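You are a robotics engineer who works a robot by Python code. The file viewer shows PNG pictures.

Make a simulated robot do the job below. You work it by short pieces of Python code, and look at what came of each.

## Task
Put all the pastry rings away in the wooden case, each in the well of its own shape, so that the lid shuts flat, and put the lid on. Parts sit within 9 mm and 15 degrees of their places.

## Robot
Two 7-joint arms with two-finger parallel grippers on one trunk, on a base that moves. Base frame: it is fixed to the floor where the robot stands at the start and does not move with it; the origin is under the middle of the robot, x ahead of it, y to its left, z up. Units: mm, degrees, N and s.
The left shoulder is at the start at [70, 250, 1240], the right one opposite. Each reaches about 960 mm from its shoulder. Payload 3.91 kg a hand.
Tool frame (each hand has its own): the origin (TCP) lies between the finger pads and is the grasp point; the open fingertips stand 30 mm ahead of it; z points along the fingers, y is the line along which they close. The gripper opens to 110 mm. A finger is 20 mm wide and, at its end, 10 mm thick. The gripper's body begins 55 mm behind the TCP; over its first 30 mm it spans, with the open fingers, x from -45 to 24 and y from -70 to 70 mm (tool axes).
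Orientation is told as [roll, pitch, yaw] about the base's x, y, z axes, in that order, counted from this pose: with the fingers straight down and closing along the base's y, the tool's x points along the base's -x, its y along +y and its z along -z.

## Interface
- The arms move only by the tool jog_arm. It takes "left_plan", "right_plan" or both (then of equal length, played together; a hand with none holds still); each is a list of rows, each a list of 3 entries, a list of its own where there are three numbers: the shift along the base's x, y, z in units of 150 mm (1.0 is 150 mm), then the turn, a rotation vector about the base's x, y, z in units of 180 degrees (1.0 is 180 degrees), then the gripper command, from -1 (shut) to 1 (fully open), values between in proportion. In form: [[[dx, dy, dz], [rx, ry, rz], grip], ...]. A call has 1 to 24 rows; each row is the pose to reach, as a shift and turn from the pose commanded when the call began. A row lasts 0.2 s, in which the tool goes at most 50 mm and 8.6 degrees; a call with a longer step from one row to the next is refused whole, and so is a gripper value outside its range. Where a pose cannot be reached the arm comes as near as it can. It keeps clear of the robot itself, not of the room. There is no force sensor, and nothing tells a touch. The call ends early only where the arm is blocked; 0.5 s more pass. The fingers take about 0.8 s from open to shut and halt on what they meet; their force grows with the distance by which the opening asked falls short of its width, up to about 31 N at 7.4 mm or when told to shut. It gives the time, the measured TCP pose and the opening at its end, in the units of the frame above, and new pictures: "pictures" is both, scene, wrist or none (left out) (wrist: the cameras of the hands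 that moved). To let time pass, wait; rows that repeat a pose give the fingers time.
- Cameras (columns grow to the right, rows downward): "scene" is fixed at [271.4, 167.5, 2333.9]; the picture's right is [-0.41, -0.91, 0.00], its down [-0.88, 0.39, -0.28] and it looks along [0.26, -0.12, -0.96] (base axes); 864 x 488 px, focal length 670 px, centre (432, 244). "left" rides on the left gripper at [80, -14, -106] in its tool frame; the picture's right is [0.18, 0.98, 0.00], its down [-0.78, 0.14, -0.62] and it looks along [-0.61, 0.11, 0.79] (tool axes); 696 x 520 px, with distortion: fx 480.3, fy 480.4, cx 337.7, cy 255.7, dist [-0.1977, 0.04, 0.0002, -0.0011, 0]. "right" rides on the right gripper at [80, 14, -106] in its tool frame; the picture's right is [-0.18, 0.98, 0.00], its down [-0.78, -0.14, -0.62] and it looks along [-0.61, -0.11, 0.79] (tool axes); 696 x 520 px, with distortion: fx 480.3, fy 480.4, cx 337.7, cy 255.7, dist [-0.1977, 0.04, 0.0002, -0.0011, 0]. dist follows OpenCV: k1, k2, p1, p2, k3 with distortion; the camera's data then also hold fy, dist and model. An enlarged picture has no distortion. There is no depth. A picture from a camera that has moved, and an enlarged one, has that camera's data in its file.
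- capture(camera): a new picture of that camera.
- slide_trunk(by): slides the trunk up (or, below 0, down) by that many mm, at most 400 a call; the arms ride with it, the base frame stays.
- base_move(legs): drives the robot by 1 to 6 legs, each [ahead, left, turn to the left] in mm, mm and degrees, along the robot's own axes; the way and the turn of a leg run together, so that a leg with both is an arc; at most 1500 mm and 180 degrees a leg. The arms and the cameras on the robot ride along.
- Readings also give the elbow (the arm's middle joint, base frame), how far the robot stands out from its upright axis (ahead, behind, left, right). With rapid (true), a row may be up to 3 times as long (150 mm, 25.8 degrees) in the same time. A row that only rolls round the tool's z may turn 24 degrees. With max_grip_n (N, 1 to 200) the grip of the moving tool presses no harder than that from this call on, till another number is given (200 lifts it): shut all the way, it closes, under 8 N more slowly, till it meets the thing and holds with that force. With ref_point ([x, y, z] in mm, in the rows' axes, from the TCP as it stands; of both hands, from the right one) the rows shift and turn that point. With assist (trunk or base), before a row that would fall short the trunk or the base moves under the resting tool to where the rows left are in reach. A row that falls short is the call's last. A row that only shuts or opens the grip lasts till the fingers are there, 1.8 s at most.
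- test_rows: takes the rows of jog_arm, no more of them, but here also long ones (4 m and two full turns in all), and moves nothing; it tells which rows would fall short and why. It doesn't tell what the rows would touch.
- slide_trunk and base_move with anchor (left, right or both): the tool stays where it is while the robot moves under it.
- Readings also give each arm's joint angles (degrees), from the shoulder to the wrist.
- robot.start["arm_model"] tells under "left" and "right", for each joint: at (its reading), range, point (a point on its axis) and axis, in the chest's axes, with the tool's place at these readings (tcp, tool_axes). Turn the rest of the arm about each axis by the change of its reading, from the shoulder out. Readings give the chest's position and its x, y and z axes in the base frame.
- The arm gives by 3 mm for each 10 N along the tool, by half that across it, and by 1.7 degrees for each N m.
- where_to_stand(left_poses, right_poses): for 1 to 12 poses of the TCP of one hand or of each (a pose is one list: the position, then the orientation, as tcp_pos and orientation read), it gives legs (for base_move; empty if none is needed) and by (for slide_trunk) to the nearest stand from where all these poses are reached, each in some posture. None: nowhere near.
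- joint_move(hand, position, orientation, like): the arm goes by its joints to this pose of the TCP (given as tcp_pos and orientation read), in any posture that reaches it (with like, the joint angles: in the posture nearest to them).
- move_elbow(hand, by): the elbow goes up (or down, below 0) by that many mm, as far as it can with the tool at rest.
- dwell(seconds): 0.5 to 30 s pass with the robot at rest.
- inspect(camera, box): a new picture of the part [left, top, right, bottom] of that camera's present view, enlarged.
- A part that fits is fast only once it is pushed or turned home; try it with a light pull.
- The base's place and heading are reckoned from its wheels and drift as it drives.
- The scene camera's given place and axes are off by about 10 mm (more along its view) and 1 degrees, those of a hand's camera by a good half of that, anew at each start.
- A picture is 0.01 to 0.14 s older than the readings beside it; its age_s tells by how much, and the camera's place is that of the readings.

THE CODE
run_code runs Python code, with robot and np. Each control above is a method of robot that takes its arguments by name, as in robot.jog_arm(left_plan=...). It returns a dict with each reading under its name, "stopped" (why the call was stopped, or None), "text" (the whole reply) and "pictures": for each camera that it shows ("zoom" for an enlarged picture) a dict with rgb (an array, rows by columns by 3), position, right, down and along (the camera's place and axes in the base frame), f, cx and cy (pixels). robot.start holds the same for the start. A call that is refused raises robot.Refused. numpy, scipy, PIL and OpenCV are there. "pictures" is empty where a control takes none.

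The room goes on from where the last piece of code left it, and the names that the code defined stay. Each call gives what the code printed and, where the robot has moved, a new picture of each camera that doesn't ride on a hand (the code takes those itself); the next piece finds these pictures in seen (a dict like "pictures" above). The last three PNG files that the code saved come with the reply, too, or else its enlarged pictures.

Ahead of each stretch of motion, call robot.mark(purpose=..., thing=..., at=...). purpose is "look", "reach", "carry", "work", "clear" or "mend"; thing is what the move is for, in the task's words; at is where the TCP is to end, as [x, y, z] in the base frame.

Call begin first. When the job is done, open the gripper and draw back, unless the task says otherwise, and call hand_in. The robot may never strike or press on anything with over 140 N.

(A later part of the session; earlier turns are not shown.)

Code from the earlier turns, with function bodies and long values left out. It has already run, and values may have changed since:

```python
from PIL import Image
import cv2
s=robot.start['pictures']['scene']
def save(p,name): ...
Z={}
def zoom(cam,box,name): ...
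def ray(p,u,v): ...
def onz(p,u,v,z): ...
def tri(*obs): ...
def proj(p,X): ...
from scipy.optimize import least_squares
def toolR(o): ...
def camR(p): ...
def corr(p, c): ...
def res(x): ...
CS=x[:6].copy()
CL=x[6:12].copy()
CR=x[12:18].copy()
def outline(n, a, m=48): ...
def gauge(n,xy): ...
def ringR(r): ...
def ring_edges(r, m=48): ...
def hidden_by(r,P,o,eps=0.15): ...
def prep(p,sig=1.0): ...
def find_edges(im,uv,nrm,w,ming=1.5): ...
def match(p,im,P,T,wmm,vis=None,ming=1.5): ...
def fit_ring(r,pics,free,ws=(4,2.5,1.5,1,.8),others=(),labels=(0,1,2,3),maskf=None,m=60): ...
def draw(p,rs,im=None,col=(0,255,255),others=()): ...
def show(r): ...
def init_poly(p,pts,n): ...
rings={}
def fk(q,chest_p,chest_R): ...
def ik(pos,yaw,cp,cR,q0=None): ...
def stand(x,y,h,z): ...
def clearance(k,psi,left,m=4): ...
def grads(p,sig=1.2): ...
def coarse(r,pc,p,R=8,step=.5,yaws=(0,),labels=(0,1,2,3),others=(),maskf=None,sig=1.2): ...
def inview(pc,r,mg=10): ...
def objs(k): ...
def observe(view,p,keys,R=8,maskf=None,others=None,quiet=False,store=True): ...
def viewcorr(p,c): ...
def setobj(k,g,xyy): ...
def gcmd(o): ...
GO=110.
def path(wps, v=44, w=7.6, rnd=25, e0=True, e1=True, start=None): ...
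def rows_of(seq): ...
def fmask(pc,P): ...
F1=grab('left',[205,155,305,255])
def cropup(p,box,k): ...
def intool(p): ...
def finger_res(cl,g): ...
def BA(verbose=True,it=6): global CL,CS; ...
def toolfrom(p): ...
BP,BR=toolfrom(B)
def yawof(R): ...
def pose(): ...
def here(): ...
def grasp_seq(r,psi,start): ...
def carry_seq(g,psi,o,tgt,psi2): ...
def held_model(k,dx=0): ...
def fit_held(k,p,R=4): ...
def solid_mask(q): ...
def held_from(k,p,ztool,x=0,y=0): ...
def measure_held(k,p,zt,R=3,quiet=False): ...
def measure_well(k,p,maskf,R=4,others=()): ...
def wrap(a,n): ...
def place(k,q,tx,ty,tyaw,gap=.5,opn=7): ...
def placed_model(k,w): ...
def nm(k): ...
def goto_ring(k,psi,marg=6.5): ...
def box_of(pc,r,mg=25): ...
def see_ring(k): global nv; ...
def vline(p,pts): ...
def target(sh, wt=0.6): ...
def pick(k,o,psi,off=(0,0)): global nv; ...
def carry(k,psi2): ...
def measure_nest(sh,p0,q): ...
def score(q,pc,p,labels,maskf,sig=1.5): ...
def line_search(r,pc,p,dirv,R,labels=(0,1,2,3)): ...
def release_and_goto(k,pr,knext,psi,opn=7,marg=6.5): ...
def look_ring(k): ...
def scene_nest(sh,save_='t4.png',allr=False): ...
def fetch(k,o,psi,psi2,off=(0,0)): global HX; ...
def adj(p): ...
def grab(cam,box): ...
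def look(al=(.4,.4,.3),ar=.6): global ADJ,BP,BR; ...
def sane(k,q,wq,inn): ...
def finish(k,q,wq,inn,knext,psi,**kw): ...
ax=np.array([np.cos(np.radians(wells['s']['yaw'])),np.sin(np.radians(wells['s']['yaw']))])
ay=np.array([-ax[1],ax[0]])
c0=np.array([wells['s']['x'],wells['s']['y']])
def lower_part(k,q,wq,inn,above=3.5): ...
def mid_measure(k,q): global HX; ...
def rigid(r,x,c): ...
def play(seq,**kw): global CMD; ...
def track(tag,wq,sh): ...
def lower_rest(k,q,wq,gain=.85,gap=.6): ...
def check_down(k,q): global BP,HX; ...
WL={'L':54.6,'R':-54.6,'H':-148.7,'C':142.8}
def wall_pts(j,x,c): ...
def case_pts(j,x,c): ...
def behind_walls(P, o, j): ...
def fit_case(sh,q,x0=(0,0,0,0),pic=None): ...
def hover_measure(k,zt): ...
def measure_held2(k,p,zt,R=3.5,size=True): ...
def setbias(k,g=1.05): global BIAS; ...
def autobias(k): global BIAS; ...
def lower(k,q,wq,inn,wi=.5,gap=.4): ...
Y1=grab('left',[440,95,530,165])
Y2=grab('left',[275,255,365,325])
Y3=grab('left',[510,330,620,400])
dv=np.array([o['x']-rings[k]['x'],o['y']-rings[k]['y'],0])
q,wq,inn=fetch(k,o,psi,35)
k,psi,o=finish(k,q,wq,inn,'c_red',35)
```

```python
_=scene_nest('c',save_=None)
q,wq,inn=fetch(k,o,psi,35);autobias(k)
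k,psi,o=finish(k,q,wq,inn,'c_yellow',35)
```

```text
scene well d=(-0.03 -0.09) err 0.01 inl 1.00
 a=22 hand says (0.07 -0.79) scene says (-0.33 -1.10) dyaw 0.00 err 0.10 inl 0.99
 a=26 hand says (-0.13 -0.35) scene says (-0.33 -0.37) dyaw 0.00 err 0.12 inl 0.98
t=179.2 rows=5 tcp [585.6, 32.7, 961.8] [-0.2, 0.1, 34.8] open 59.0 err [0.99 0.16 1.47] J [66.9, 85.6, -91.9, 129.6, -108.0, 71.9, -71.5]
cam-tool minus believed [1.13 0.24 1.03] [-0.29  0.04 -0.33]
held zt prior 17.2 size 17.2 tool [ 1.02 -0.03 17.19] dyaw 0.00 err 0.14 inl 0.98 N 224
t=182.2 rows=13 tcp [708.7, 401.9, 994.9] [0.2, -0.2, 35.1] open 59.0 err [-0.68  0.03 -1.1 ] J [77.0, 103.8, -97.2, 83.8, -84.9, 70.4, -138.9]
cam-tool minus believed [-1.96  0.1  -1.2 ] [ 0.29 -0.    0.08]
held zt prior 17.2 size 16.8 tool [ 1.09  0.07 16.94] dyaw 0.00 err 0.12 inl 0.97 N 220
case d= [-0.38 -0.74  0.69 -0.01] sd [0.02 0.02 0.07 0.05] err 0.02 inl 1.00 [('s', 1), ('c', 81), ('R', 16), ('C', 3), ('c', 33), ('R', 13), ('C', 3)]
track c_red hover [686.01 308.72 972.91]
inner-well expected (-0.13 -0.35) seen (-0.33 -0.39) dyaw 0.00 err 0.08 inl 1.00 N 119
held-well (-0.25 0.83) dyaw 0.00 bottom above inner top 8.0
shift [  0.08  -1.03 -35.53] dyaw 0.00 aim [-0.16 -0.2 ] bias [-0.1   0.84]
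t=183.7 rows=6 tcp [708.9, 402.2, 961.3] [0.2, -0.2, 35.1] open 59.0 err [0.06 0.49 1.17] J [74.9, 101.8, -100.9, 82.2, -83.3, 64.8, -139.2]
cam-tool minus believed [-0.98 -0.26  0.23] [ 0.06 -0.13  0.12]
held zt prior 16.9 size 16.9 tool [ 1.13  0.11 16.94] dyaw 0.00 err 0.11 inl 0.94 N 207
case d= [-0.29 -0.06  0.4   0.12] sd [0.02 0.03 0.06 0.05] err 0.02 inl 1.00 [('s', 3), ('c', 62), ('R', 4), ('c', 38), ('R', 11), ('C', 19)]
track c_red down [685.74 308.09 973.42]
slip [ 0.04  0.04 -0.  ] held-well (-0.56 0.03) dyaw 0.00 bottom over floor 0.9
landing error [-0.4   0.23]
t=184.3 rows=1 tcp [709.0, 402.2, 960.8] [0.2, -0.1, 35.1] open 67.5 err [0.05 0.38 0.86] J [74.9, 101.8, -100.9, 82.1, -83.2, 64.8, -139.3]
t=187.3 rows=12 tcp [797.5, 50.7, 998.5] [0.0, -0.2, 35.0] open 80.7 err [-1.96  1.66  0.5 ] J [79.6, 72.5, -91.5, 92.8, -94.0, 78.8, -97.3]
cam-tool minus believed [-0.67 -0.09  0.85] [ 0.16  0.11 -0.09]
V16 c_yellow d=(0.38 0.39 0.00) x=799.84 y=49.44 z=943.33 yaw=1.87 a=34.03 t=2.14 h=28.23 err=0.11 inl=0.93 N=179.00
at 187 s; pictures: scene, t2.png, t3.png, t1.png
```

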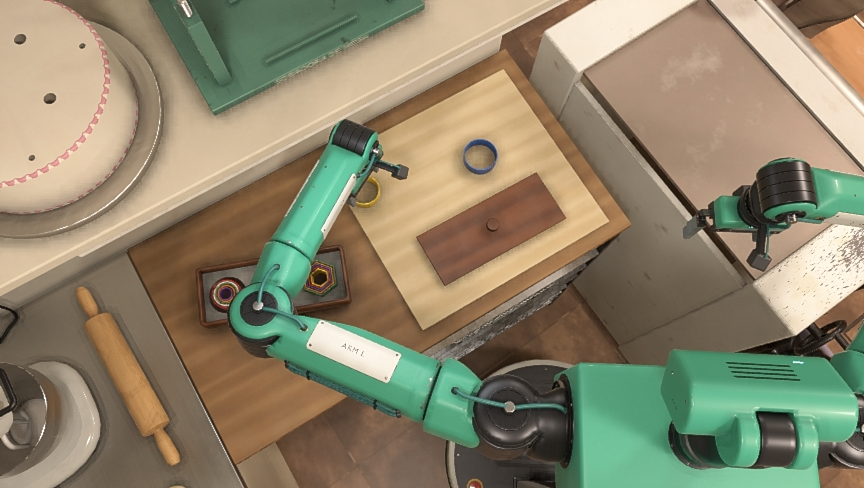

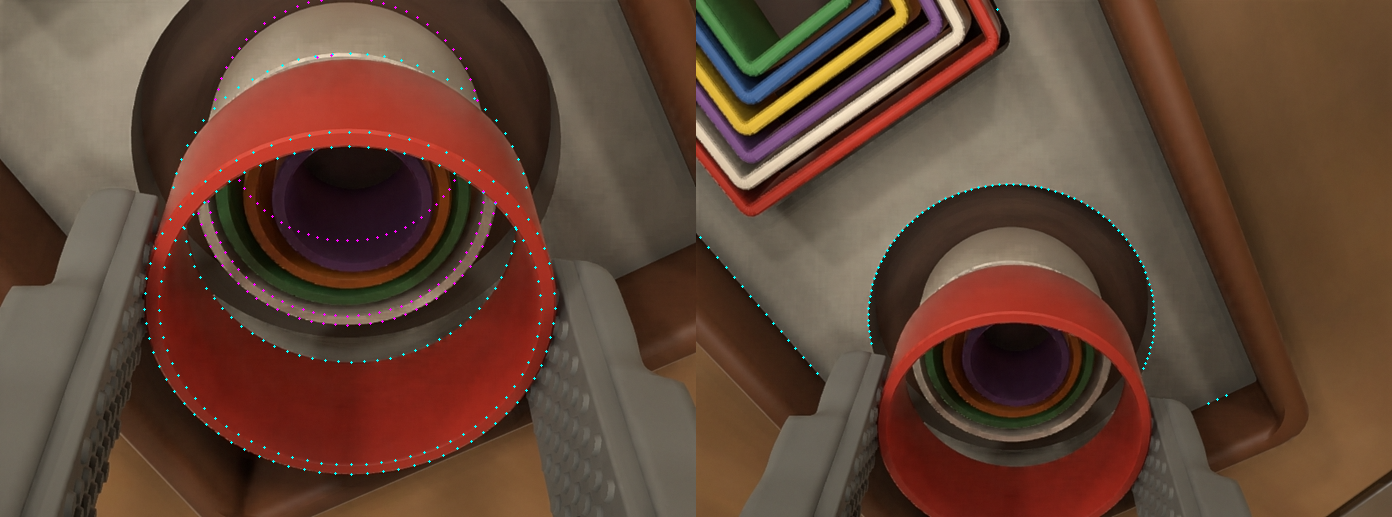

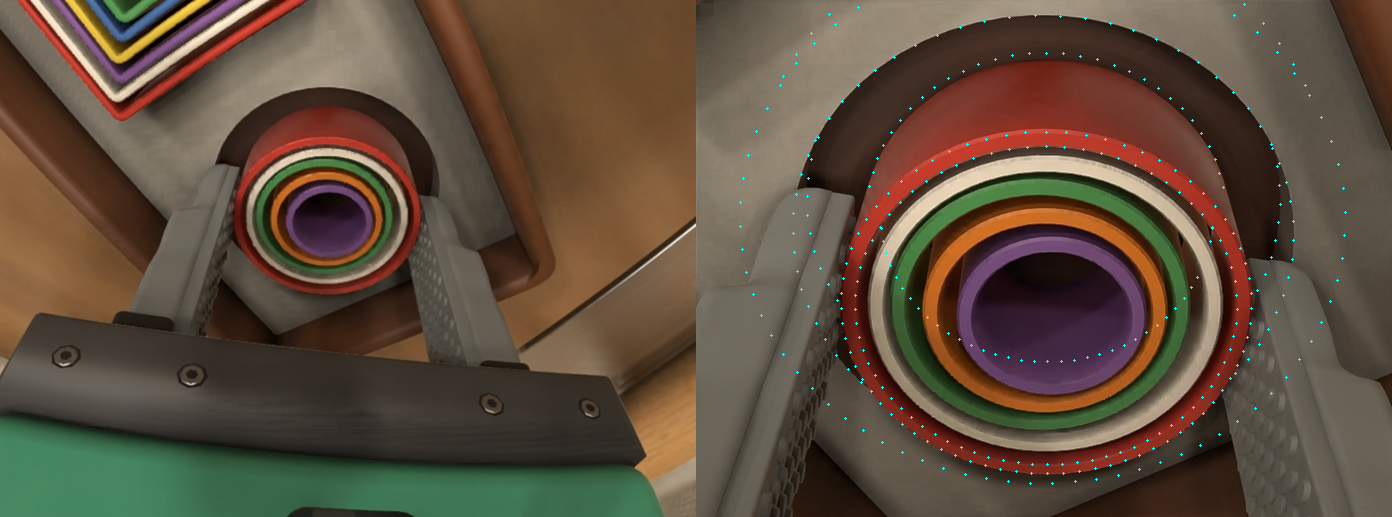

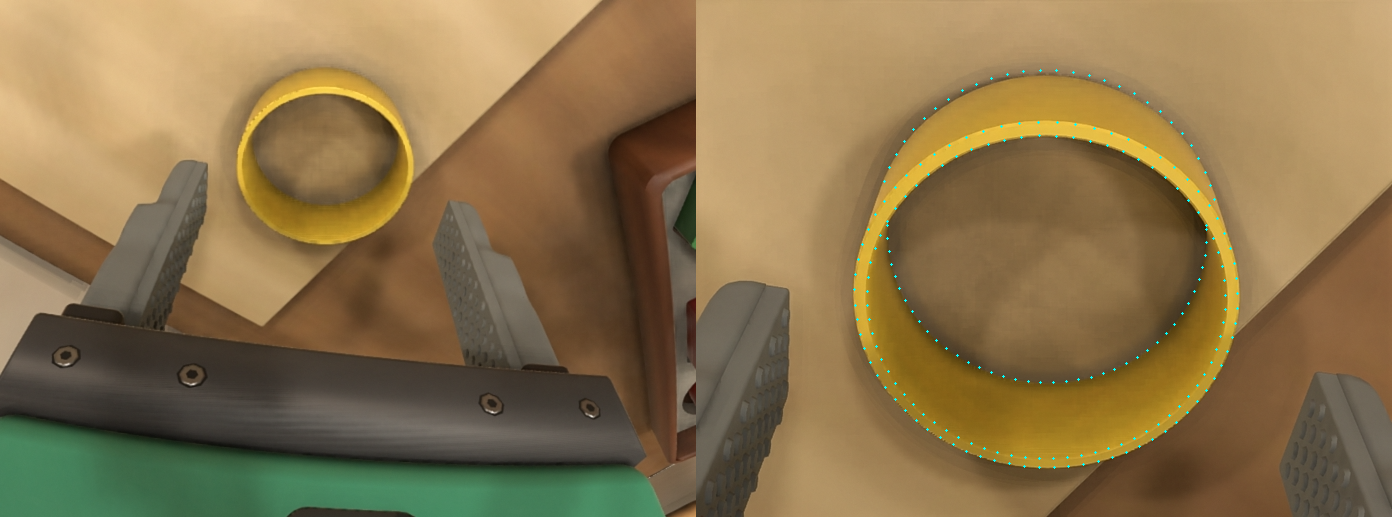

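```python
pt=corr(intool(F1),CL)
for u,v in [(240,110),(183,297),(99,302),(30,515)]:
    o_,d_=ray(pt,u,v);P=o_+d_*(10-o_[0])/d_[0];print('finger outline: thickness %.1f, above tip %.1f'%(-P[1]-21.05,30-P[2]))
for rad in (38+3+11,38+3+16):
    a=np.radians(125-75.3);print(rad,'across',rad*np.sin(a)+10*np.cos(a),'of 54.6; along',rad*np.cos(a)+10*np.sin(a),'of',WL['C']-94.1)
q,wq,inn=fetch(k,o,psi,35);autobias(k)
k,psi,o=finish(k,q,wq,inn,'c_blue',35)
```

```text
finger outline: thickness 10.4, above tip 6.2
finger outline: thickness 10.1, above tip 27.4
finger outline: thickness 14.3, above tip 29.0
finger outline: thickness 13.8, above tip 47.6
52 across 46.12665093928038 of 54.6; along 41.25975183150078 of 48.95383594623519
57 across 49.93999258775882 of 54.6; along 44.493700729053074 of 48.95383594623519
t=189.1 rows=5 tcp [799.4, 49.4, 960.6] [-0.2, 0.0, 35.1] open 66.8 err [-0.44 -0.04  0.27] J [76.1, 71.3, -92.3, 91.1, -95.1, 74.3, -97.5]
cam-tool minus believed [-0.47 -1.03  1.73] [-0.07 -0.13 -0.02]
held zt prior 17.1 size 17.1 tool [-0.2   0.05 17.15] dyaw 0.00 err 0.14 inl 0.95 N 220
t=192.8 rows=13 tcp [708.0, 401.5, 996.3] [-0.2, 0.0, 34.9] open 66.8 err [-0.39  0.33  0.3 ] J [74.4, 104.1, -94.7, 84.1, -83.9, 70.3, -139.2]
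cam-tool minus believed [-1.37 -0.44  0.44] [-0.2  -0.04 -0.15]
held zt prior 17.1 size 16.5 tool [ 0.08  0.06 16.76] dyaw 0.00 err 0.16 inl 1.00 N 221
case d= [-1.03  0.22  0.55 -0.03] sd [0.03 0.02 0.08 0.06] err 0.02 inl 1.00 [('s', 2), ('c', 76), ('R', 13), ('C', 2), ('c', 30), ('R', 11), ('C', 2)]
track c_yellow hover [685.71 307.95 973.47]
inner-well expected (-0.56 0.03) seen (-0.64 0.10) dyaw 0.00 err 0.08 inl 0.99 N 129
held-well (0.42 -0.38) dyaw 0.00 bottom above inner top 8.8
shift [ -0.74   0.43 -36.3 ] dyaw 0.00 aim [-0.32  0.05] bias [-0.34  0.18]
t=194.5 rows=6 tcp [707.9, 401.8, 960.2] [-0.2, -0.1, 35.0] open 66.8 err [0.94 0.03 0.39] J [72.3, 102.1, -98.4, 82.4, -82.3, 64.7, -139.8]
cam-tool minus believed [ 1.16 -0.48  1.01] [ 0.03 -0.09 -0.02]
held zt prior 16.8 size 16.8 tool [-0.    0.04 16.76] dyaw 0.00 err 0.12 inl 0.96 N 205
case d= [-1.62  0.33  0.26  0.07] sd [0.03 0.03 0.07 0.06] err 0.03 inl 1.00 [('s', 3), ('c', 60), ('R', 5), ('c', 36), ('R', 13), ('C', 14)]
track c_yellow down [686.72 307.76 973.98]
slip [-0.08 -0.02  0.  ] held-well (0.44 0.07) dyaw 0.00 bottom over floor 0.9
landing error [0.77 0.02]
t=195.1 rows=1 tcp [707.4, 402.0, 960.3] [-0.2, 0.0, 35.0] open 74.9 err [-1.59  0.65  0.54] J [72.2, 102.1, -98.4, 82.4, -82.3, 64.7, -139.8]
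t=199.8 rows=18 tcp [766.3, -219.3, 998.3] [0.3, -0.1, 35.0] open 89.1 err [-2.58  0.98  0.3 ] J [80.7, 42.7, -90.5, 87.3, -96.7, 83.0, -73.1]
cam-tool minus believed [-2.07  0.65  1.22] [0.21 0.09 0.03]
V17 c_blue d=(1.39 1.52 0.00) x=770.27 y=-218.77 z=943.33 yaw=-1.63 a=37.99 t=2.14 h=28.23 err=0.09 inl=0.95 N=181.00
at 200 s; pictures: scene, t2.png, t3.png, t1.png
```

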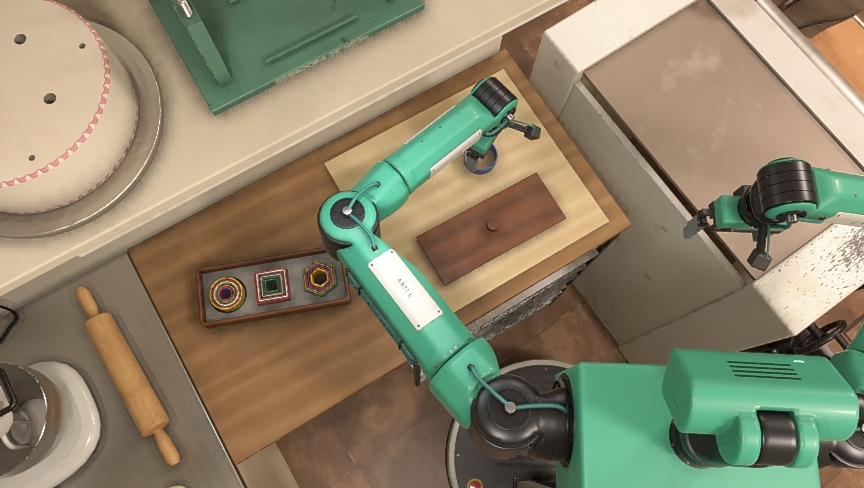

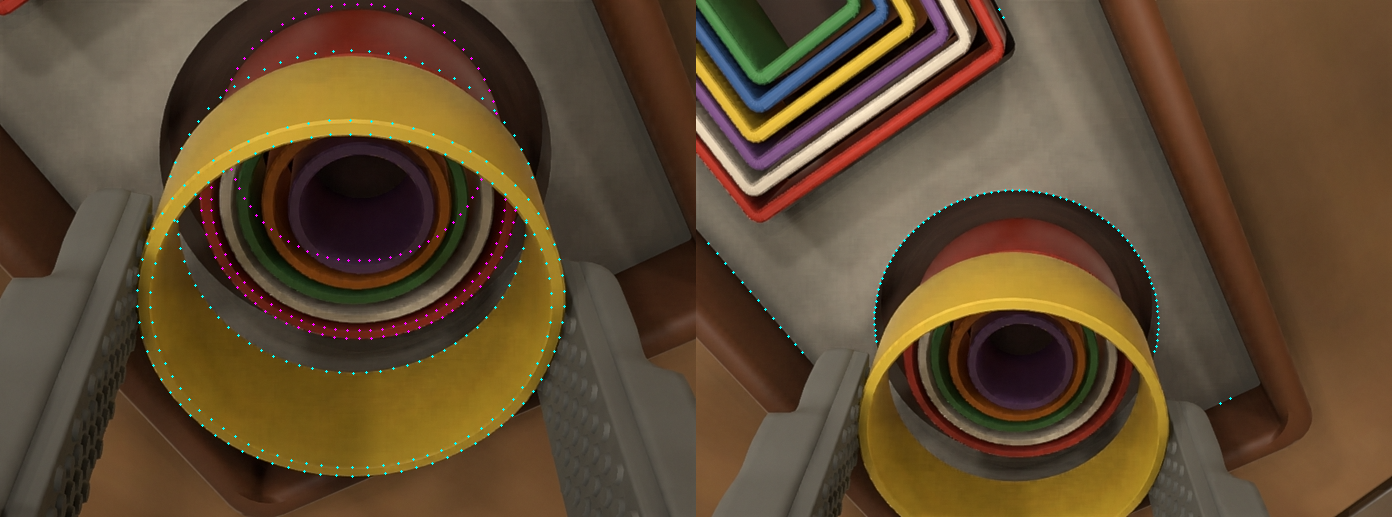

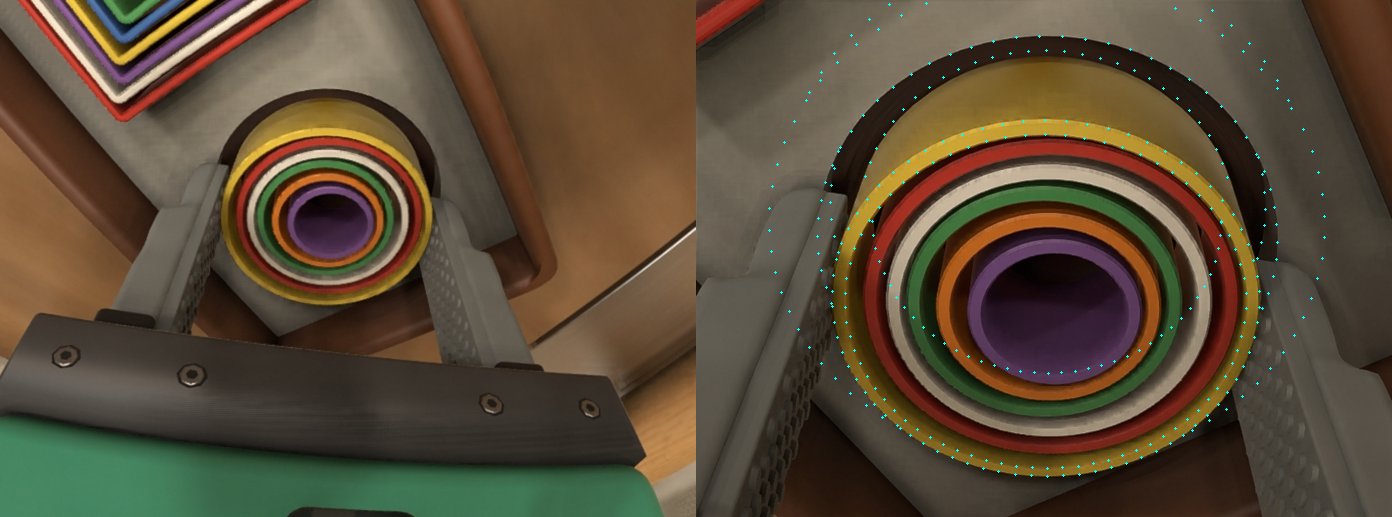

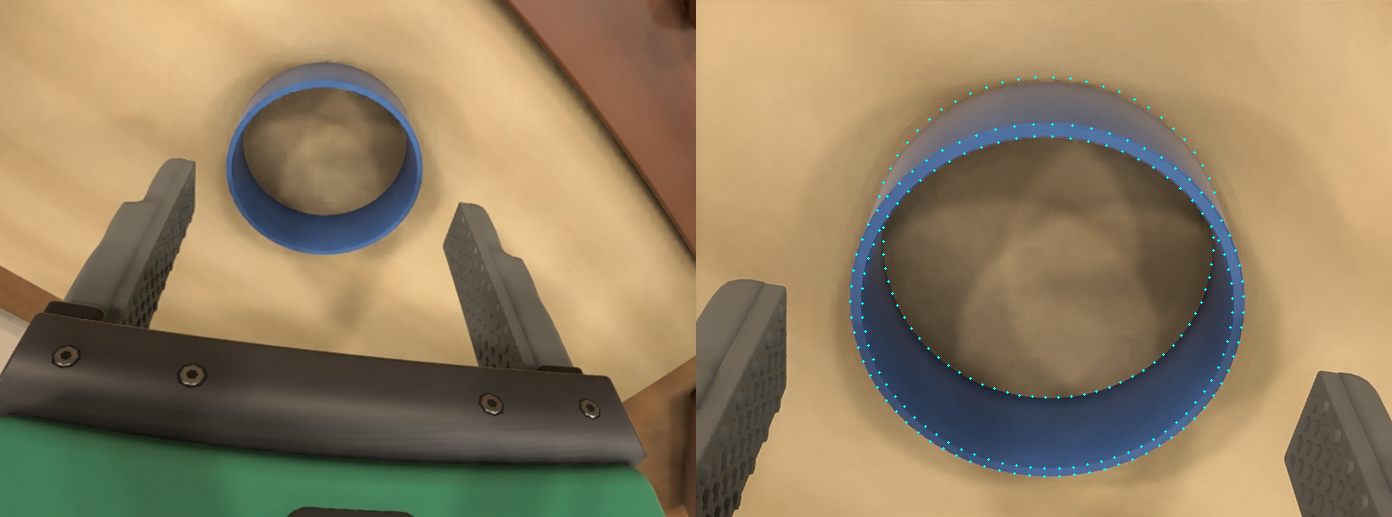

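```python
LIDS=[grab('scene',[405,215,505,295]),grab('scene',[485,160,585,240]),grab('scene',[467,205,517,245])]
CASES=[grab('scene',[185,255,285,335])]
_=scene_nest('c',save_=None)
q,wq,inn=fetch(k,o,psi,35);autobias(k);print(sane(k,q,wq,inn))
if sane(k,q,wq,inn):
    lower(k,q,wq,inn);pr,q2=check_down(k,q);print(pr['ok'])
```

```text
scene well d=(-0.02 -0.10) err 0.02 inl 1.00
 a=30 hand says (-0.56 0.03) scene says (-0.67 0.19) dyaw 0.00 err 0.08 inl 0.98
 a=34 hand says (0.44 0.07) scene says (0.05 0.12) dyaw 0.00 err 0.10 inl 0.99
t=201.8 rows=5 tcp [769.5, -216.8, 959.3] [-0.1, 0.1, 35.0] open 75.9 err [-0.77  1.97 -1.03] J [77.6, 42.2, -91.3, 85.3, -98.6, 79.4, -74.1]
cam-tool minus believed [ 0.05  0.33 -1.38] [-0.12  0.03 -0.07]
held zt prior 16.8 size 16.8 tool [ 0.08  0.38 16.82] dyaw 0.00 err 0.25 inl 0.71 N 220
t=206.6 rows=18 tcp [708.2, 401.4, 997.0] [-0.1, 0.1, 35.0] open 75.9 err [-0.41  0.07  1.  ] J [76.3, 104.1, -96.0, 84.1, -84.3, 71.0, -139.1]
cam-tool minus believed [-0.15 -1.32  1.55] [-0.17  0.08 -0.02]
held zt prior 16.8 size 15.6 tool [ 0.55  0.01 16.1 ] dyaw 0.00 err 0.17 inl 0.95 N 224
case d= [ 0.27  1.07 -0.52  0.11] sd [0.03 0.03 0.13 0.06] err 0.02 inl 1.00 [('s', 3), ('c', 57), ('R', 12), ('C', 1), ('c', 13), ('R', 9), ('C', 1)]
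track c_blue hover [685.26 307.22 974.74]
inner-well expected (0.44 0.07) seen (0.12 0.08) dyaw 0.00 err 0.06 inl 0.99 N 142
held-well (-0.79 -1.61) dyaw 0.00 bottom above inner top 10.8
True
shift [  0.83   1.63 -38.3 ] dyaw 0.00 aim [0.04 0.02] bias [-0.76 -0.38]
t=208.2 rows=6 tcp [709.1, 401.6, 958.1] [-0.1, 0.1, 35.0] open 75.9 err [ 0.53 -0.73  0.02] J [74.0, 101.8, -100.1, 81.9, -82.4, 64.9, -139.9]
cam-tool minus believed [ 0.04 -0.68  1.24] [-0.18  0.14 -0.06]
held zt prior 16.1 size 16.1 tool [ 0.54 -0.08 16.1 ] dyaw 0.00 err 0.15 inl 0.98 N 221
case d= [-0.51  0.23  0.2   0.11] sd [0.03 0.03 0.08 0.06] err 0.03 inl 0.96 [('s', 3), ('c', 56), ('R', 4), ('c', 32), ('R', 13), ('C', 6)]
track c_blue down [686.15 307.78 974.21]
slip [-0.01 -0.09  0.  ] held-well (0.21 0.10) dyaw 0.00 bottom over floor -0.1
True
at 208 s; pictures: scene, t2.png, t3.png
```

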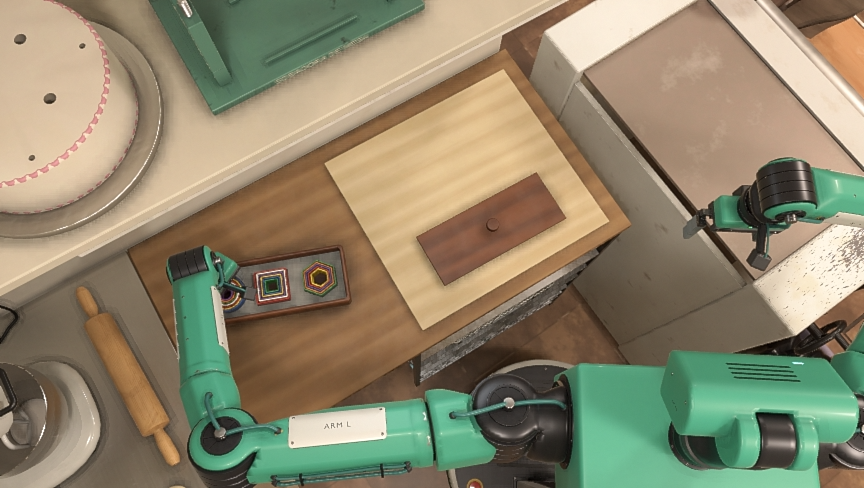

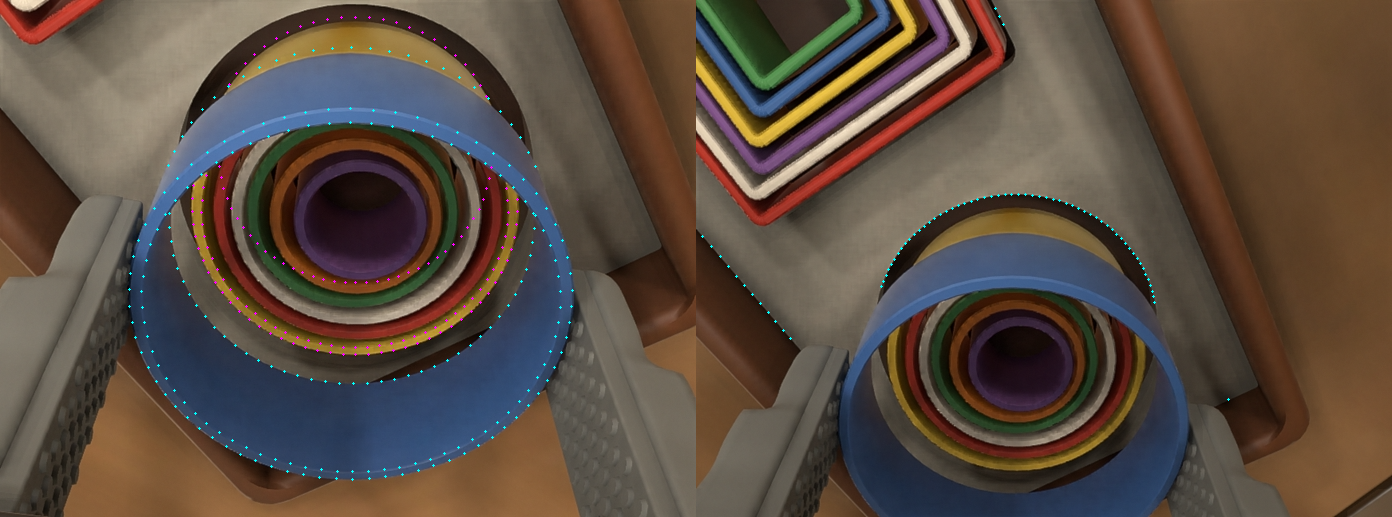

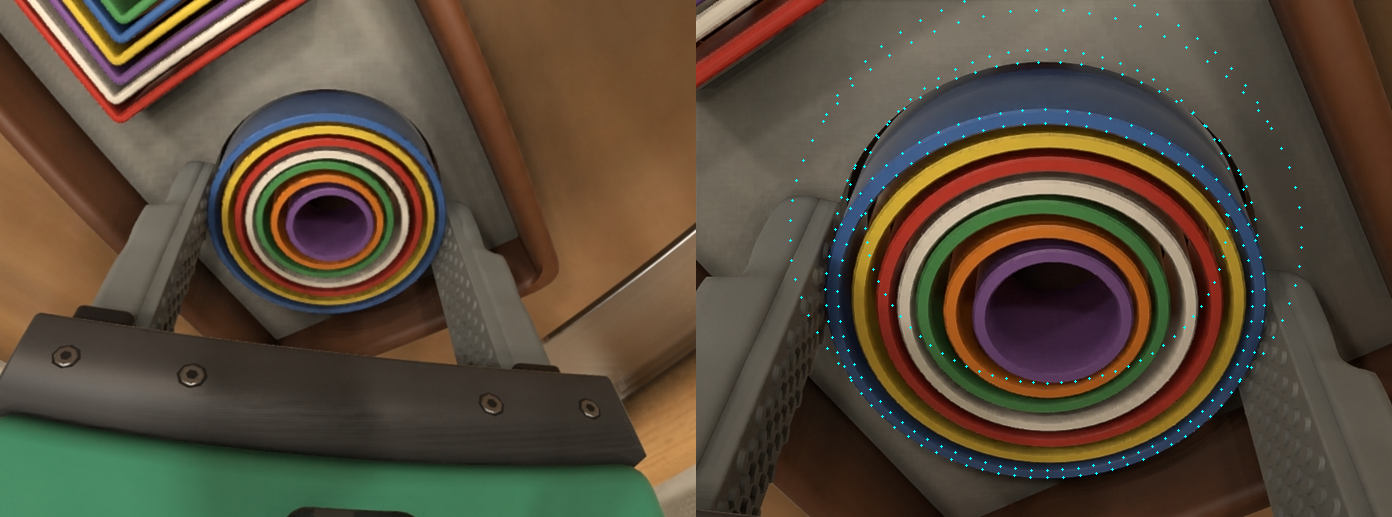

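```python
def rect_pts(x,y,yaw,L,W,z,n=40):
    u=np.array([np.cos(np.radians(yaw)),np.sin(np.radians(yaw))]);v=np.array([-u[1],u[0]]);c=np.array([x,y]);P=[];T=[];S=[]
    for i,(d,t,h,l,m) in enumerate(((v,u,W,L,2*n),(-v,u,W,L,2*n),(u,v,L,W,n),(-u,v,L,W,n))):
        s_=np.linspace(-l+8,l-8,m);P.append(c+d*h+s_[:,None]*t);T.append(np.tile(t,(m,1)));S+=[i]*m
    P=np.vstack(P);return np.c_[P,np.full(len(P),z)],np.c_[np.vstack(T),np.zeros(len(P))],np.array(S)
def edge_offsets(pc,p,rect,w=3,vis=None,ming=3):
    P,T,S=rect_pts(*rect);uv,nr,ok,sc=match(pc,prep(p),P,T,w,None if vis is None else vis(pc,P),ming);out={}
    u=np.array([np.cos(np.radians(rect[2])),np.sin(np.radians(rect[2]))]);v=np.array([-u[1],u[0]])
    for i in range(4):
        m=ok&(S==i)
        if m.sum()>5:
            Wp=np.array([onz(pc,a,b,rect[5]) for a,b in uv[m]])[:,:2]-rect[:2];nn,tt=(v,u) if i<2 else (u,v)
            d=Wp@nn;t=Wp@tt;so=least_squares(lambda x:d-x[0]-x[1]*t,[np.median(d),0],loss='cauchy',f_scale=.15)
            print('  side',['+v','-v','+u','-u'][i],'n',m.sum(),'at mid %.2f (t=%.0f) at0 %.2f slope %.2f deg mad %.2f'%(so.x[0]+so.x[1]*t.mean(),t.mean(),so.x[0],np.degrees(so.x[1])*(1 if i<2 else -1),np.median(np.abs(so.fun))));out[i]=(so.x,t.mean())
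    return out
lc=np.array([onz(corr(Z['c'],CS),484,350,925.5),onz(corr(Z['c'],CS),385,183,925.5),onz(corr(Z['d'],CS),269,61,925.5),onz(corr(Z['d'],CS),414,286,925.5)]).mean(0);print(lc)
LID=[lc[0],lc[1],94.4,155.5,62.5,925.5]
LA=grab('scene',[405,160,580,295])
for p in LIDS[:2]+[LA]: print('pic');edge_offsets(corr(p,CS),p,LID)
cc_=c0+ax*(WL['H']+WL['C'])/2;print('case centre',cc_,'inner half',(WL['C']-WL['H'])/2,WL)
Image.fromarray(np.hstack([LIDS[2]['rgb'][:,200:664],CASES[0]['rgb'][:,130:730]]).astype(np.uint8)).save('t1.png')
K1=grab('left',[470,180,580,320]);save(K1,'t2.png');save(Y3,'t3.png')
```

```text
[ 609.27 -170.85  925.5 ]
pic
  side +v n 53 at mid 62.72 (t=50) at0 62.47 slope 0.28 deg mad 0.02
  side -v n 25 at mid -62.47 (t=103) at0 -63.04 slope 0.32 deg mad 0.02
  side +u n 40 at mid 153.77 (t=-0) at0 153.77 slope 0.39 deg mad 0.03
pic
  side +v n 25 at mid 61.94 (t=-103) at0 62.45 slope 0.28 deg mad 0.03
  side -v n 49 at mid -63.33 (t=-58) at0 -63.02 slope 0.31 deg mad 0.02
  side -u n 40 at mid -155.37 (t=0) at0 -155.37 slope 0.32 deg mad 0.03
pic
  side +v n 80 at mid 62.64 (t=0) at0 62.64 slope 0.28 deg mad 0.03
  side -v n 80 at mid -63.07 (t=-0) at0 -63.07 slope 0.30 deg mad 0.05
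  side +u n 40 at mid 155.69 (t=0) at0 155.69 slope 0.30 deg mad 0.03
  side -u n 40 at mid -155.44 (t=0) at0 -155.44 slope 0.29 deg mad 0.04
case centre [683.97 307.53] inner half 145.8769179731176 {'L': 54.59040642207842, 'R': -54.70734623698471, 'H': -148.7, 'C': 143.05383594623518}
at 208 s; pictures: t1.png, t2.png, t3.png
```

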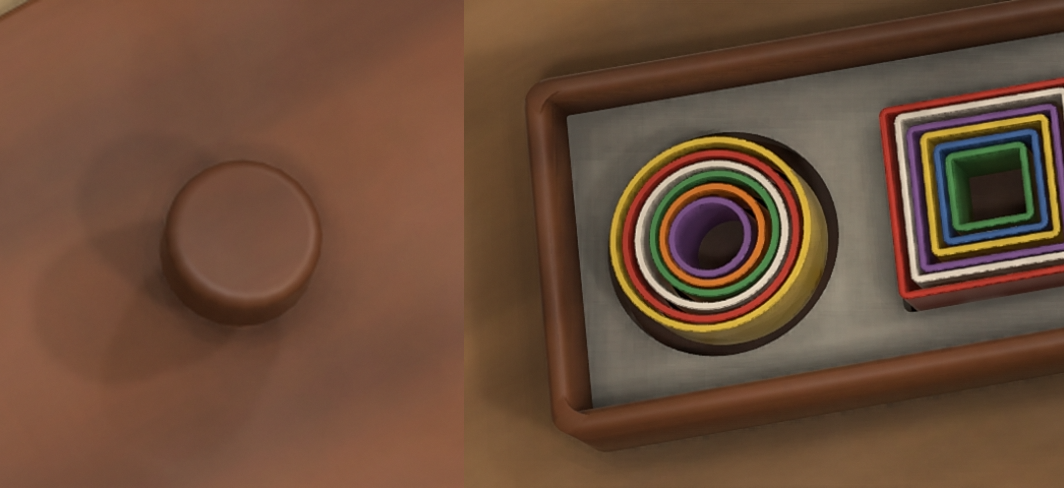

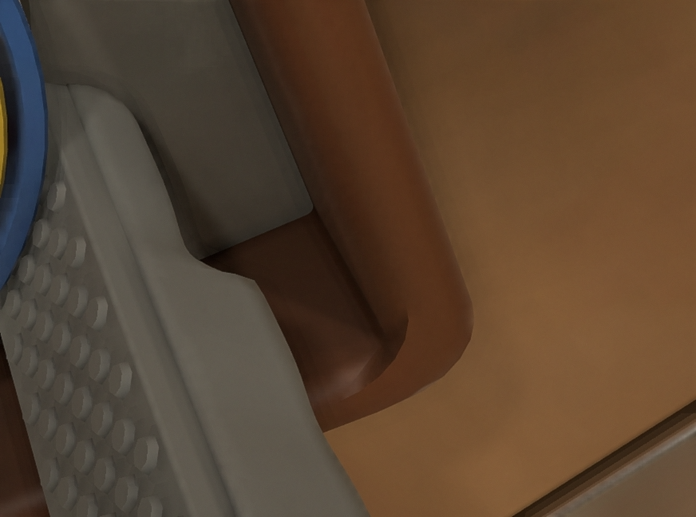

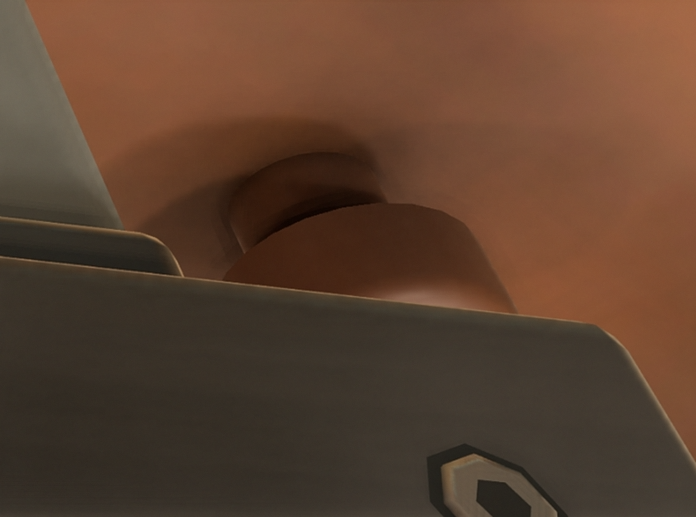

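```python
LID=[609.6,-171.6,94.7,154.2,62.7,925.5]
pk=corr(LIDS[2],CS)
for z in (940,945,950,955): 
    a,b=onz(pk,200+167,236,z),onz(pk,200+322,236,z);print(z,onz(pk,200+244,232,z),np.linalg.norm(a-b))
# the right camera's first look at the knob
pr_=corr(Z['r'],CR)
for z in (945,950,955): print('R',z,onz(pr_,329,332,z),onz(corr(Z['r'],CR),329,235,925.5))
K1=grab('left',[470,180,580,320]);pc=corr(K1,CL)
wq_,_,_=fit_case('c',q2);dx=wq_['dx'];print(dx)
for u,v in [(330,430),(400,398),(435,381)]:
    o_,d_=ray(pc,u,v);o2=np.array([(o_[:2]-c0-dx[:2])@ax,o_[2]-dx[2]]);d2=np.array([d_[:2]@ax,d_[2]]);d2/=np.linalg.norm(d2);n2=np.array([-d2[1],d2[0]])
    for rr in (2,4):
        uc=WL['C']+8-rr;zc=(n2@o2-rr-n2[0]*uc)/n2[1];print('rim top (r=%d)'%rr,zc+rr)
for u,v in [(408,312),(378,335)]:
    o_,d_=ray(pc,u,v);t=(WL['C']-(o_[:2]-c0-dx[:2])@ax)/(d_[:2]@ax);P=o_+t*d_-dx[:3];print(P[2],(P[:2]-c0)@ay)
```

```text
940 [ 612.37 -173.22  940.  ] 27.582465310648626
945 [ 611.14 -172.    945.  ] 27.482431242854016
950 [ 609.91 -170.78  950.  ] 27.382397175059314
955 [ 608.68 -169.56  955.  ] 27.282363107264754
R 945 [ 625.18 -178.05  945.  ] [ 621.26 -177.33  925.5 ]
R 950 [ 620.89 -177.31  950.  ] [ 621.26 -177.33  925.5 ]
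R 955 [ 616.59 -176.56  955.  ] [ 621.26 -177.33  925.5 ]
case d= [-0.52  0.22  0.22  0.12] sd [0.03 0.03 0.08 0.06] err 0.03 inl 0.97 [('s', 3), ('c', 55), ('R', 4), ('c', 31), ('R', 13), ('C', 7)]
[-0.52  0.22  0.22  0.12]
rim top (r=2) 948.9994480265268
rim top (r=4) 950.1227840997923
rim top (r=2) 948.3545708817248
rim top (r=4) 949.4811001196922
rim top (r=2) 947.9166244206151
rim top (r=4) 949.0453110139476
944.807266036106 57.42214450278031
946.1822923046122 54.05579122374708
at 208 s; pictures: 469_zoom.png, 470_zoom.png, 471_zoom.png
```

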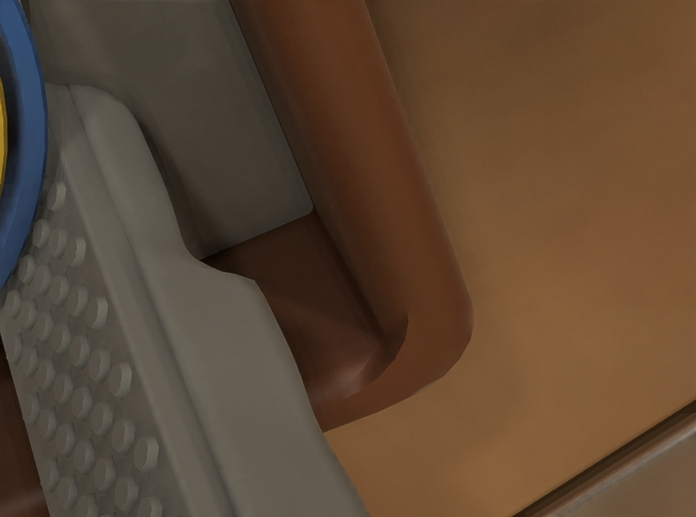

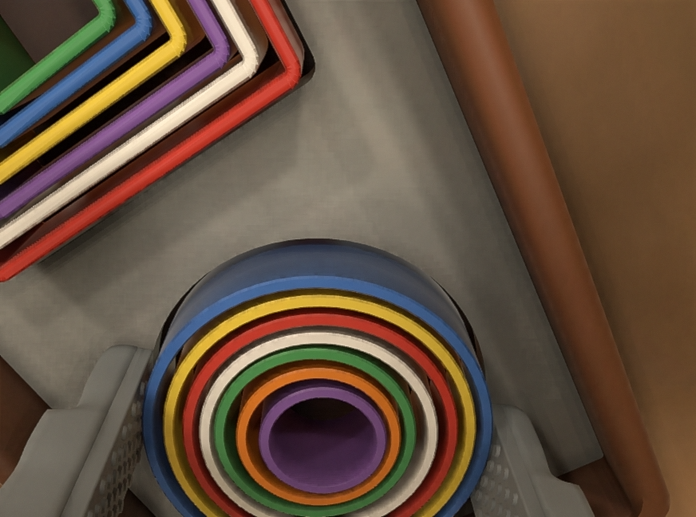

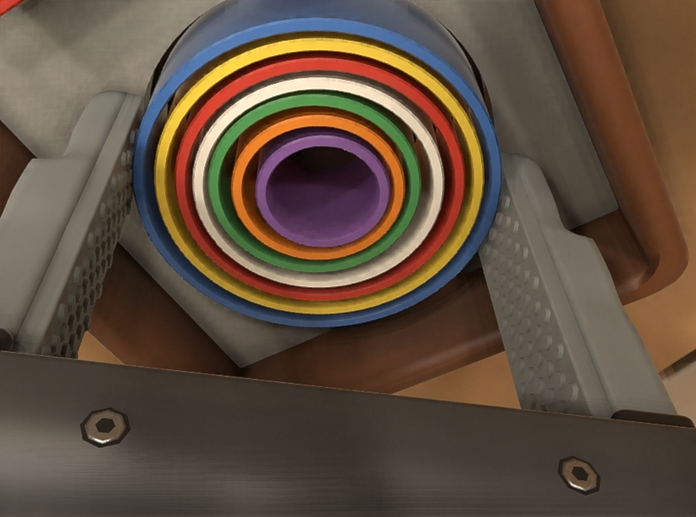

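```python
rings['k_lid']=dict(n=0,x=LID[0],y=LID[1],z=948.5,yaw=0.,a=13.7,t=13.,h=12.)
_nm=nm
def nm(k): return 'lid' if k=='k_lid' else _nm(k)
psi=release_and_goto(k,pr,'k_lid',64.7,opn=6,marg=8);k='k_lid'
p0=look();pc=corr(p0,CL);KP=grab('left',box_of(pc,rings[k],30));LP=grab('left',[20,0,680,380])
_=edge_offsets(corr(LP,CL),LP,LID,vis=fmask)
Image.fromarray(np.hstack([np.asarray(LP['rgb'],np.uint8),draw(corr(KP,CL),[dict(rings[k],t=2)])])).save('t1.png')
for sh in 'hsc': _=scene_nest(sh,save_=None,allr=True)
save(grab('scene',[190,235,360,335]),'t2.png')
```

```text
t=209.0 rows=1 tcp [709.1, 401.6, 957.8] [0.0, 0.2, 35.0] open 81.8 err [-0.09 -0.22 -0.26] J [73.9, 101.7, -100.1, 81.8, -82.4, 65.0, -139.9]
t=213.7 rows=17 tcp [608.6, -170.4, 998.6] [-0.1, -0.4, 65.1] open 42.9 err [-1.   1.2  0.6] J [77.0, 53.7, -90.8, 119.2, -102.7, 84.3, -21.9]
cam-tool minus believed [-0.31  0.04  0.15] [ 0.18 -0.27  0.26]
  side +v n 53 at mid 61.17 (t=39) at0 61.19 slope -0.03 deg mad 0.02
  side -v n 35 at mid -64.32 (t=-24) at0 -64.29 slope 0.09 deg mad 0.03
scene well d=(0.16 -0.16) err 0.03 inl 0.88
 a=18 hand says (-0.44 -0.74) scene says (-0.87 -0.93) dyaw -1.96 err 0.17 inl 0.84
 a=22 hand says (0.12 0.32) scene says (0.22 0.29) dyaw 1.08 err 0.16 inl 0.92
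 a=26 hand says (0.40 0.71) scene says (-0.32 0.56) dyaw -0.47 err 0.21 inl 0.78
 a=30 hand says (-0.10 0.83) scene says (0.67 0.54) dyaw -0.01 err 0.19 inl 0.72
 a=34 hand says (0.03 -0.30) scene says (-0.10 -0.68) dyaw 2.69 err 0.19 inl 0.93
scene well d=(-0.01 0.01) err 0.09 inl 0.95
 a=14 hand says (-0.22 -0.89) scene says (-0.32 -0.93) dyaw 0.27 err 0.07 inl 1.00
 a=18 hand says (-0.58 -1.00) scene says (-0.48 -1.31) dyaw -0.05 err 0.10 inl 1.00
 a=22 hand says (0.39 -1.28) scene says (0.09 -1.34) dyaw -0.38 err 0.07 inl 0.99
 a=26 hand says (-0.54 -0.16) scene says (-0.60 -0.74) dyaw -0.42 err 0.09 inl 0.98
 a=30 hand says (0.24 -1.60) scene says (0.17 -1.44) dyaw -0.14 err 0.10 inl 1.00
 a=34 hand says (-0.29 -0.19) scene says (-0.29 -0.46) dyaw 0.07 err 0.08 inl 0.94
scene well d=(-0.03 -0.10) err 0.04 inl 0.99
 a=14 hand says (-0.55 0.82) scene says (-0.82 0.71) dyaw 0.00 err 0.07 inl 0.98
 a=18 hand says (0.01 0.09) scene says (-0.50 -0.26) dyaw 0.00 err 0.07 inl 0.99
 a=22 hand says (0.07 -0.79) scene says (-0.36 -1.07) dyaw 0.00 err 0.09 inl 0.99
 a=26 hand says (-0.13 -0.35) scene says (-0.40 -0.05) dyaw 0.00 err 0.10 inl 0.98
 a=30 hand says (-0.56 0.03) scene says (-0.67 0.17) dyaw 0.00 err 0.08 inl 0.98
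 a=34 hand says (0.44 0.07) scene says (-0.33 0.33) dyaw 0.00 err 0.11 inl 0.98
 a=38 hand says (0.21 0.10) scene says (-0.01 0.02) dyaw 0.00 err 0.09 inl 0.98
at 214 s; pictures: scene, t1.png, t2.png
```

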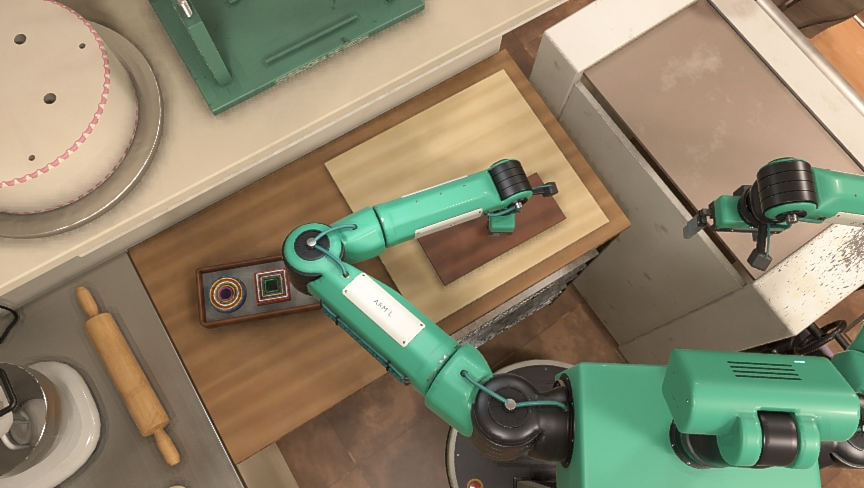

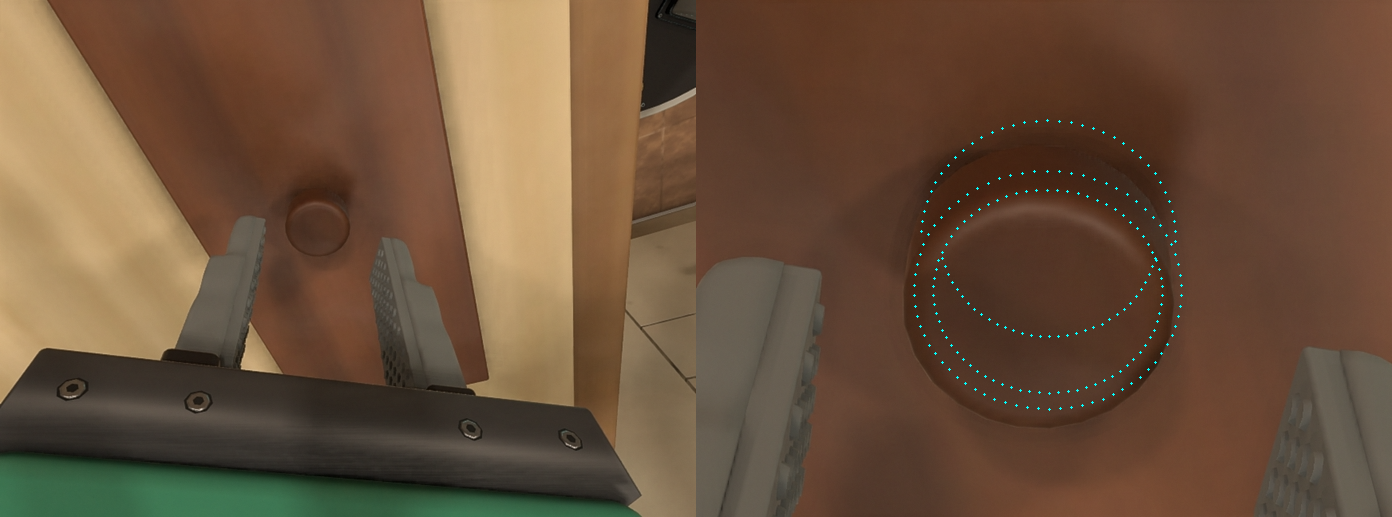

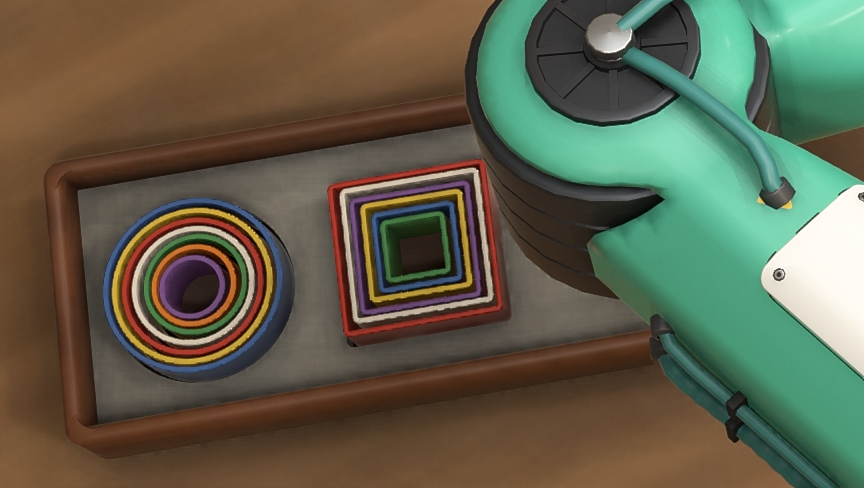

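```python
EP=grab('left',[440,320,530,385]);pc=corr(EP,CL)
u_=np.array([np.cos(np.radians(94.7)),np.sin(np.radians(94.7))]);v_=np.array([-u_[1],u_[0]])
im=np.array(EP['rgb'],np.uint8);P,T,S=rect_pts(LID[0]+1.55,LID[1]+.13,*LID[2:],n=120)
for a,b in proj(pc,P):
    if 0<a<696 and 0<b<517: cv2.circle(im,(int(a),int(b)),1,(0,255,255),-1)
kn=dict(rings[k],t=2.);pk=corr(KP,CL)
def knob_far(pc,P): return (P[:,:2]-[kn['x'],kn['y']])@np.array([np.cos(np.radians(65)),np.sin(np.radians(65))])>-2
for z in (946,948.5,951):
    kq=coarse(dict(kn,z=z),pk,KP,R=4,step=.25,labels=(0,),maskf=knob_far,sig=1.5)
    kq=fit_ring(kq,[(pk,prep(KP,1.5))],['x','y','a'],ws=(1,.8),labels=(0,),maskf=knob_far,m=120);print(show(kq),(np.array([kq['x'],kq['y']])-LID[:2])@np.c_[u_,v_])
Image.fromarray(np.hstack([im,draw(pk,[kq])])).save('t1.png')
```

```text
x=611.50 y=-168.53 z=946.00 yaw=0.00 a=14.11 t=2.00 h=12.00 err=0.05 inl=0.99 N=79.00 [ 2.91 -2.15]
x=611.10 y=-169.86 z=948.50 yaw=0.00 a=13.88 t=2.00 h=12.00 err=0.04 inl=1.00 N=75.00 [ 1.61 -1.64]
x=610.71 y=-171.17 z=951.00 yaw=0.00 a=13.64 t=2.00 h=12.00 err=0.03 inl=1.00 N=71.00 [ 0.34 -1.14]
at 214 s; pictures: t1.png
```

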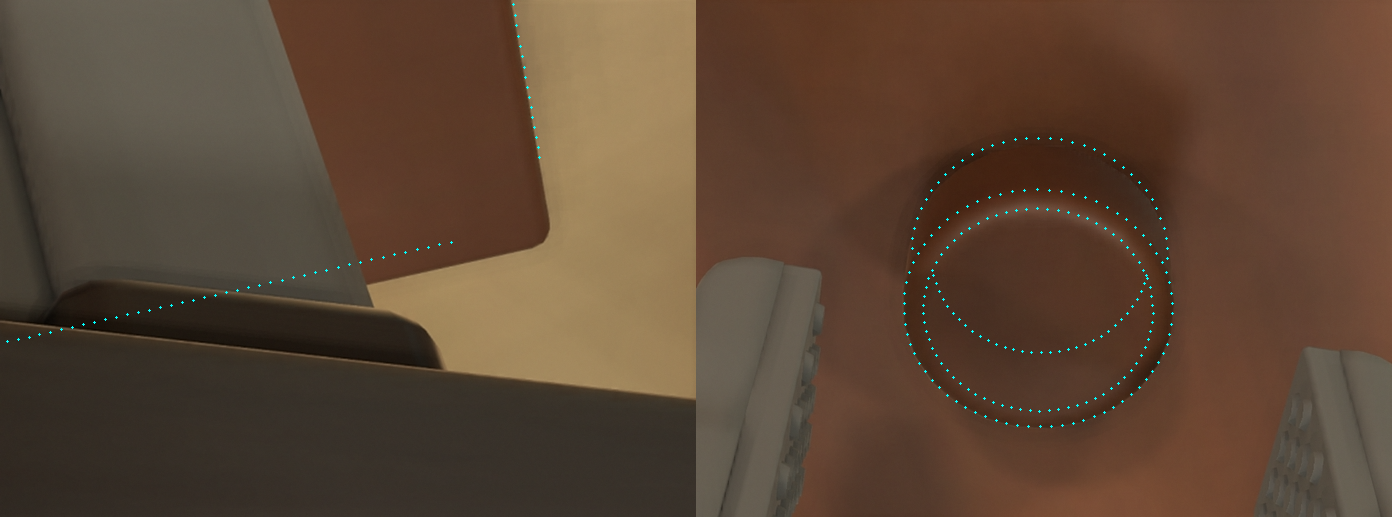

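```python
g=np.array([611.0,-170.1,960.5]);h=BP[2]-g[2];psi=64.7
robot.mark(purpose='reach',thing='lid',at=list(g))
play([(np.array([g[0],g[1],g[2]+h*f_]),psi,GO) for f_ in (.72,.3,.06,0)]+[(g,psi,17.)])
def lid_in_tool(zl):
    # lid edges and knob, with the lid's top at zl along the tool
    tp,tR=BP,BR;c=tp+tR@[0,0,zl];LP=grab('left',[20,0,680,380]);yaw=yawof(tR)+30
    e=edge_offsets(corr(LP,CL),LP,[c[0],c[1],yaw,154.2,62.7,c[2]],vis=fmask)
    kn=dict(n=0,x=c[0],y=c[1],z=c[2]+23.3,yaw=0,a=13.85,t=2,h=12);KP=grab('left',[250,140,410,275]);pk=corr(KP,CL)
    mk=lambda pc,P:(((P-c)@tR)[:,0]<2)&fmask(pc,P)
    kq=coarse(kn,pk,KP,R=2.5,step=.2,labels=(0,),maskf=mk,sig=1.5);kq=fit_ring(kq,[(pk,prep(KP,1.5))],['x','y'],ws=(.9,.7),labels=(0,),maskf=mk,m=120)
    kt=(np.array([kq['x'],kq['y'],kq['z']])-tp)@tR;print('knob in tool',kt,kq['err'],kq['N'])
    Image.fromarray(np.hstack([np.asarray(LP['rgb'],np.uint8),draw(pk,[kq])])).save('t1.png');return e,kt
p0=look();e,kt=lid_in_tool(BP[2]-925.5)
```

```text
t=215.3 rows=5 tcp [609.4, -169.3, 960.3] [-0.2, 0.1, 65.0] open 27.1 err [-1.6  0.8 -0.2] J [73.9, 53.2, -93.2, 116.9, -106.3, 80.1, -22.7]
cam-tool minus believed [-0.67  0.34 -0.41] [-0.1  -0.07  0.31]
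  side +v n 48 at mid 62.70 (t=26) at0 62.74 slope -0.10 deg mad 0.02
  side -v n 28 at mid -63.47 (t=-44) at0 -63.57 slope -0.13 deg mad 0.02
knob in tool [-1.45  0.35 11.61] 0.03776126685518052 38
at 215 s; pictures: scene, t1.png
```

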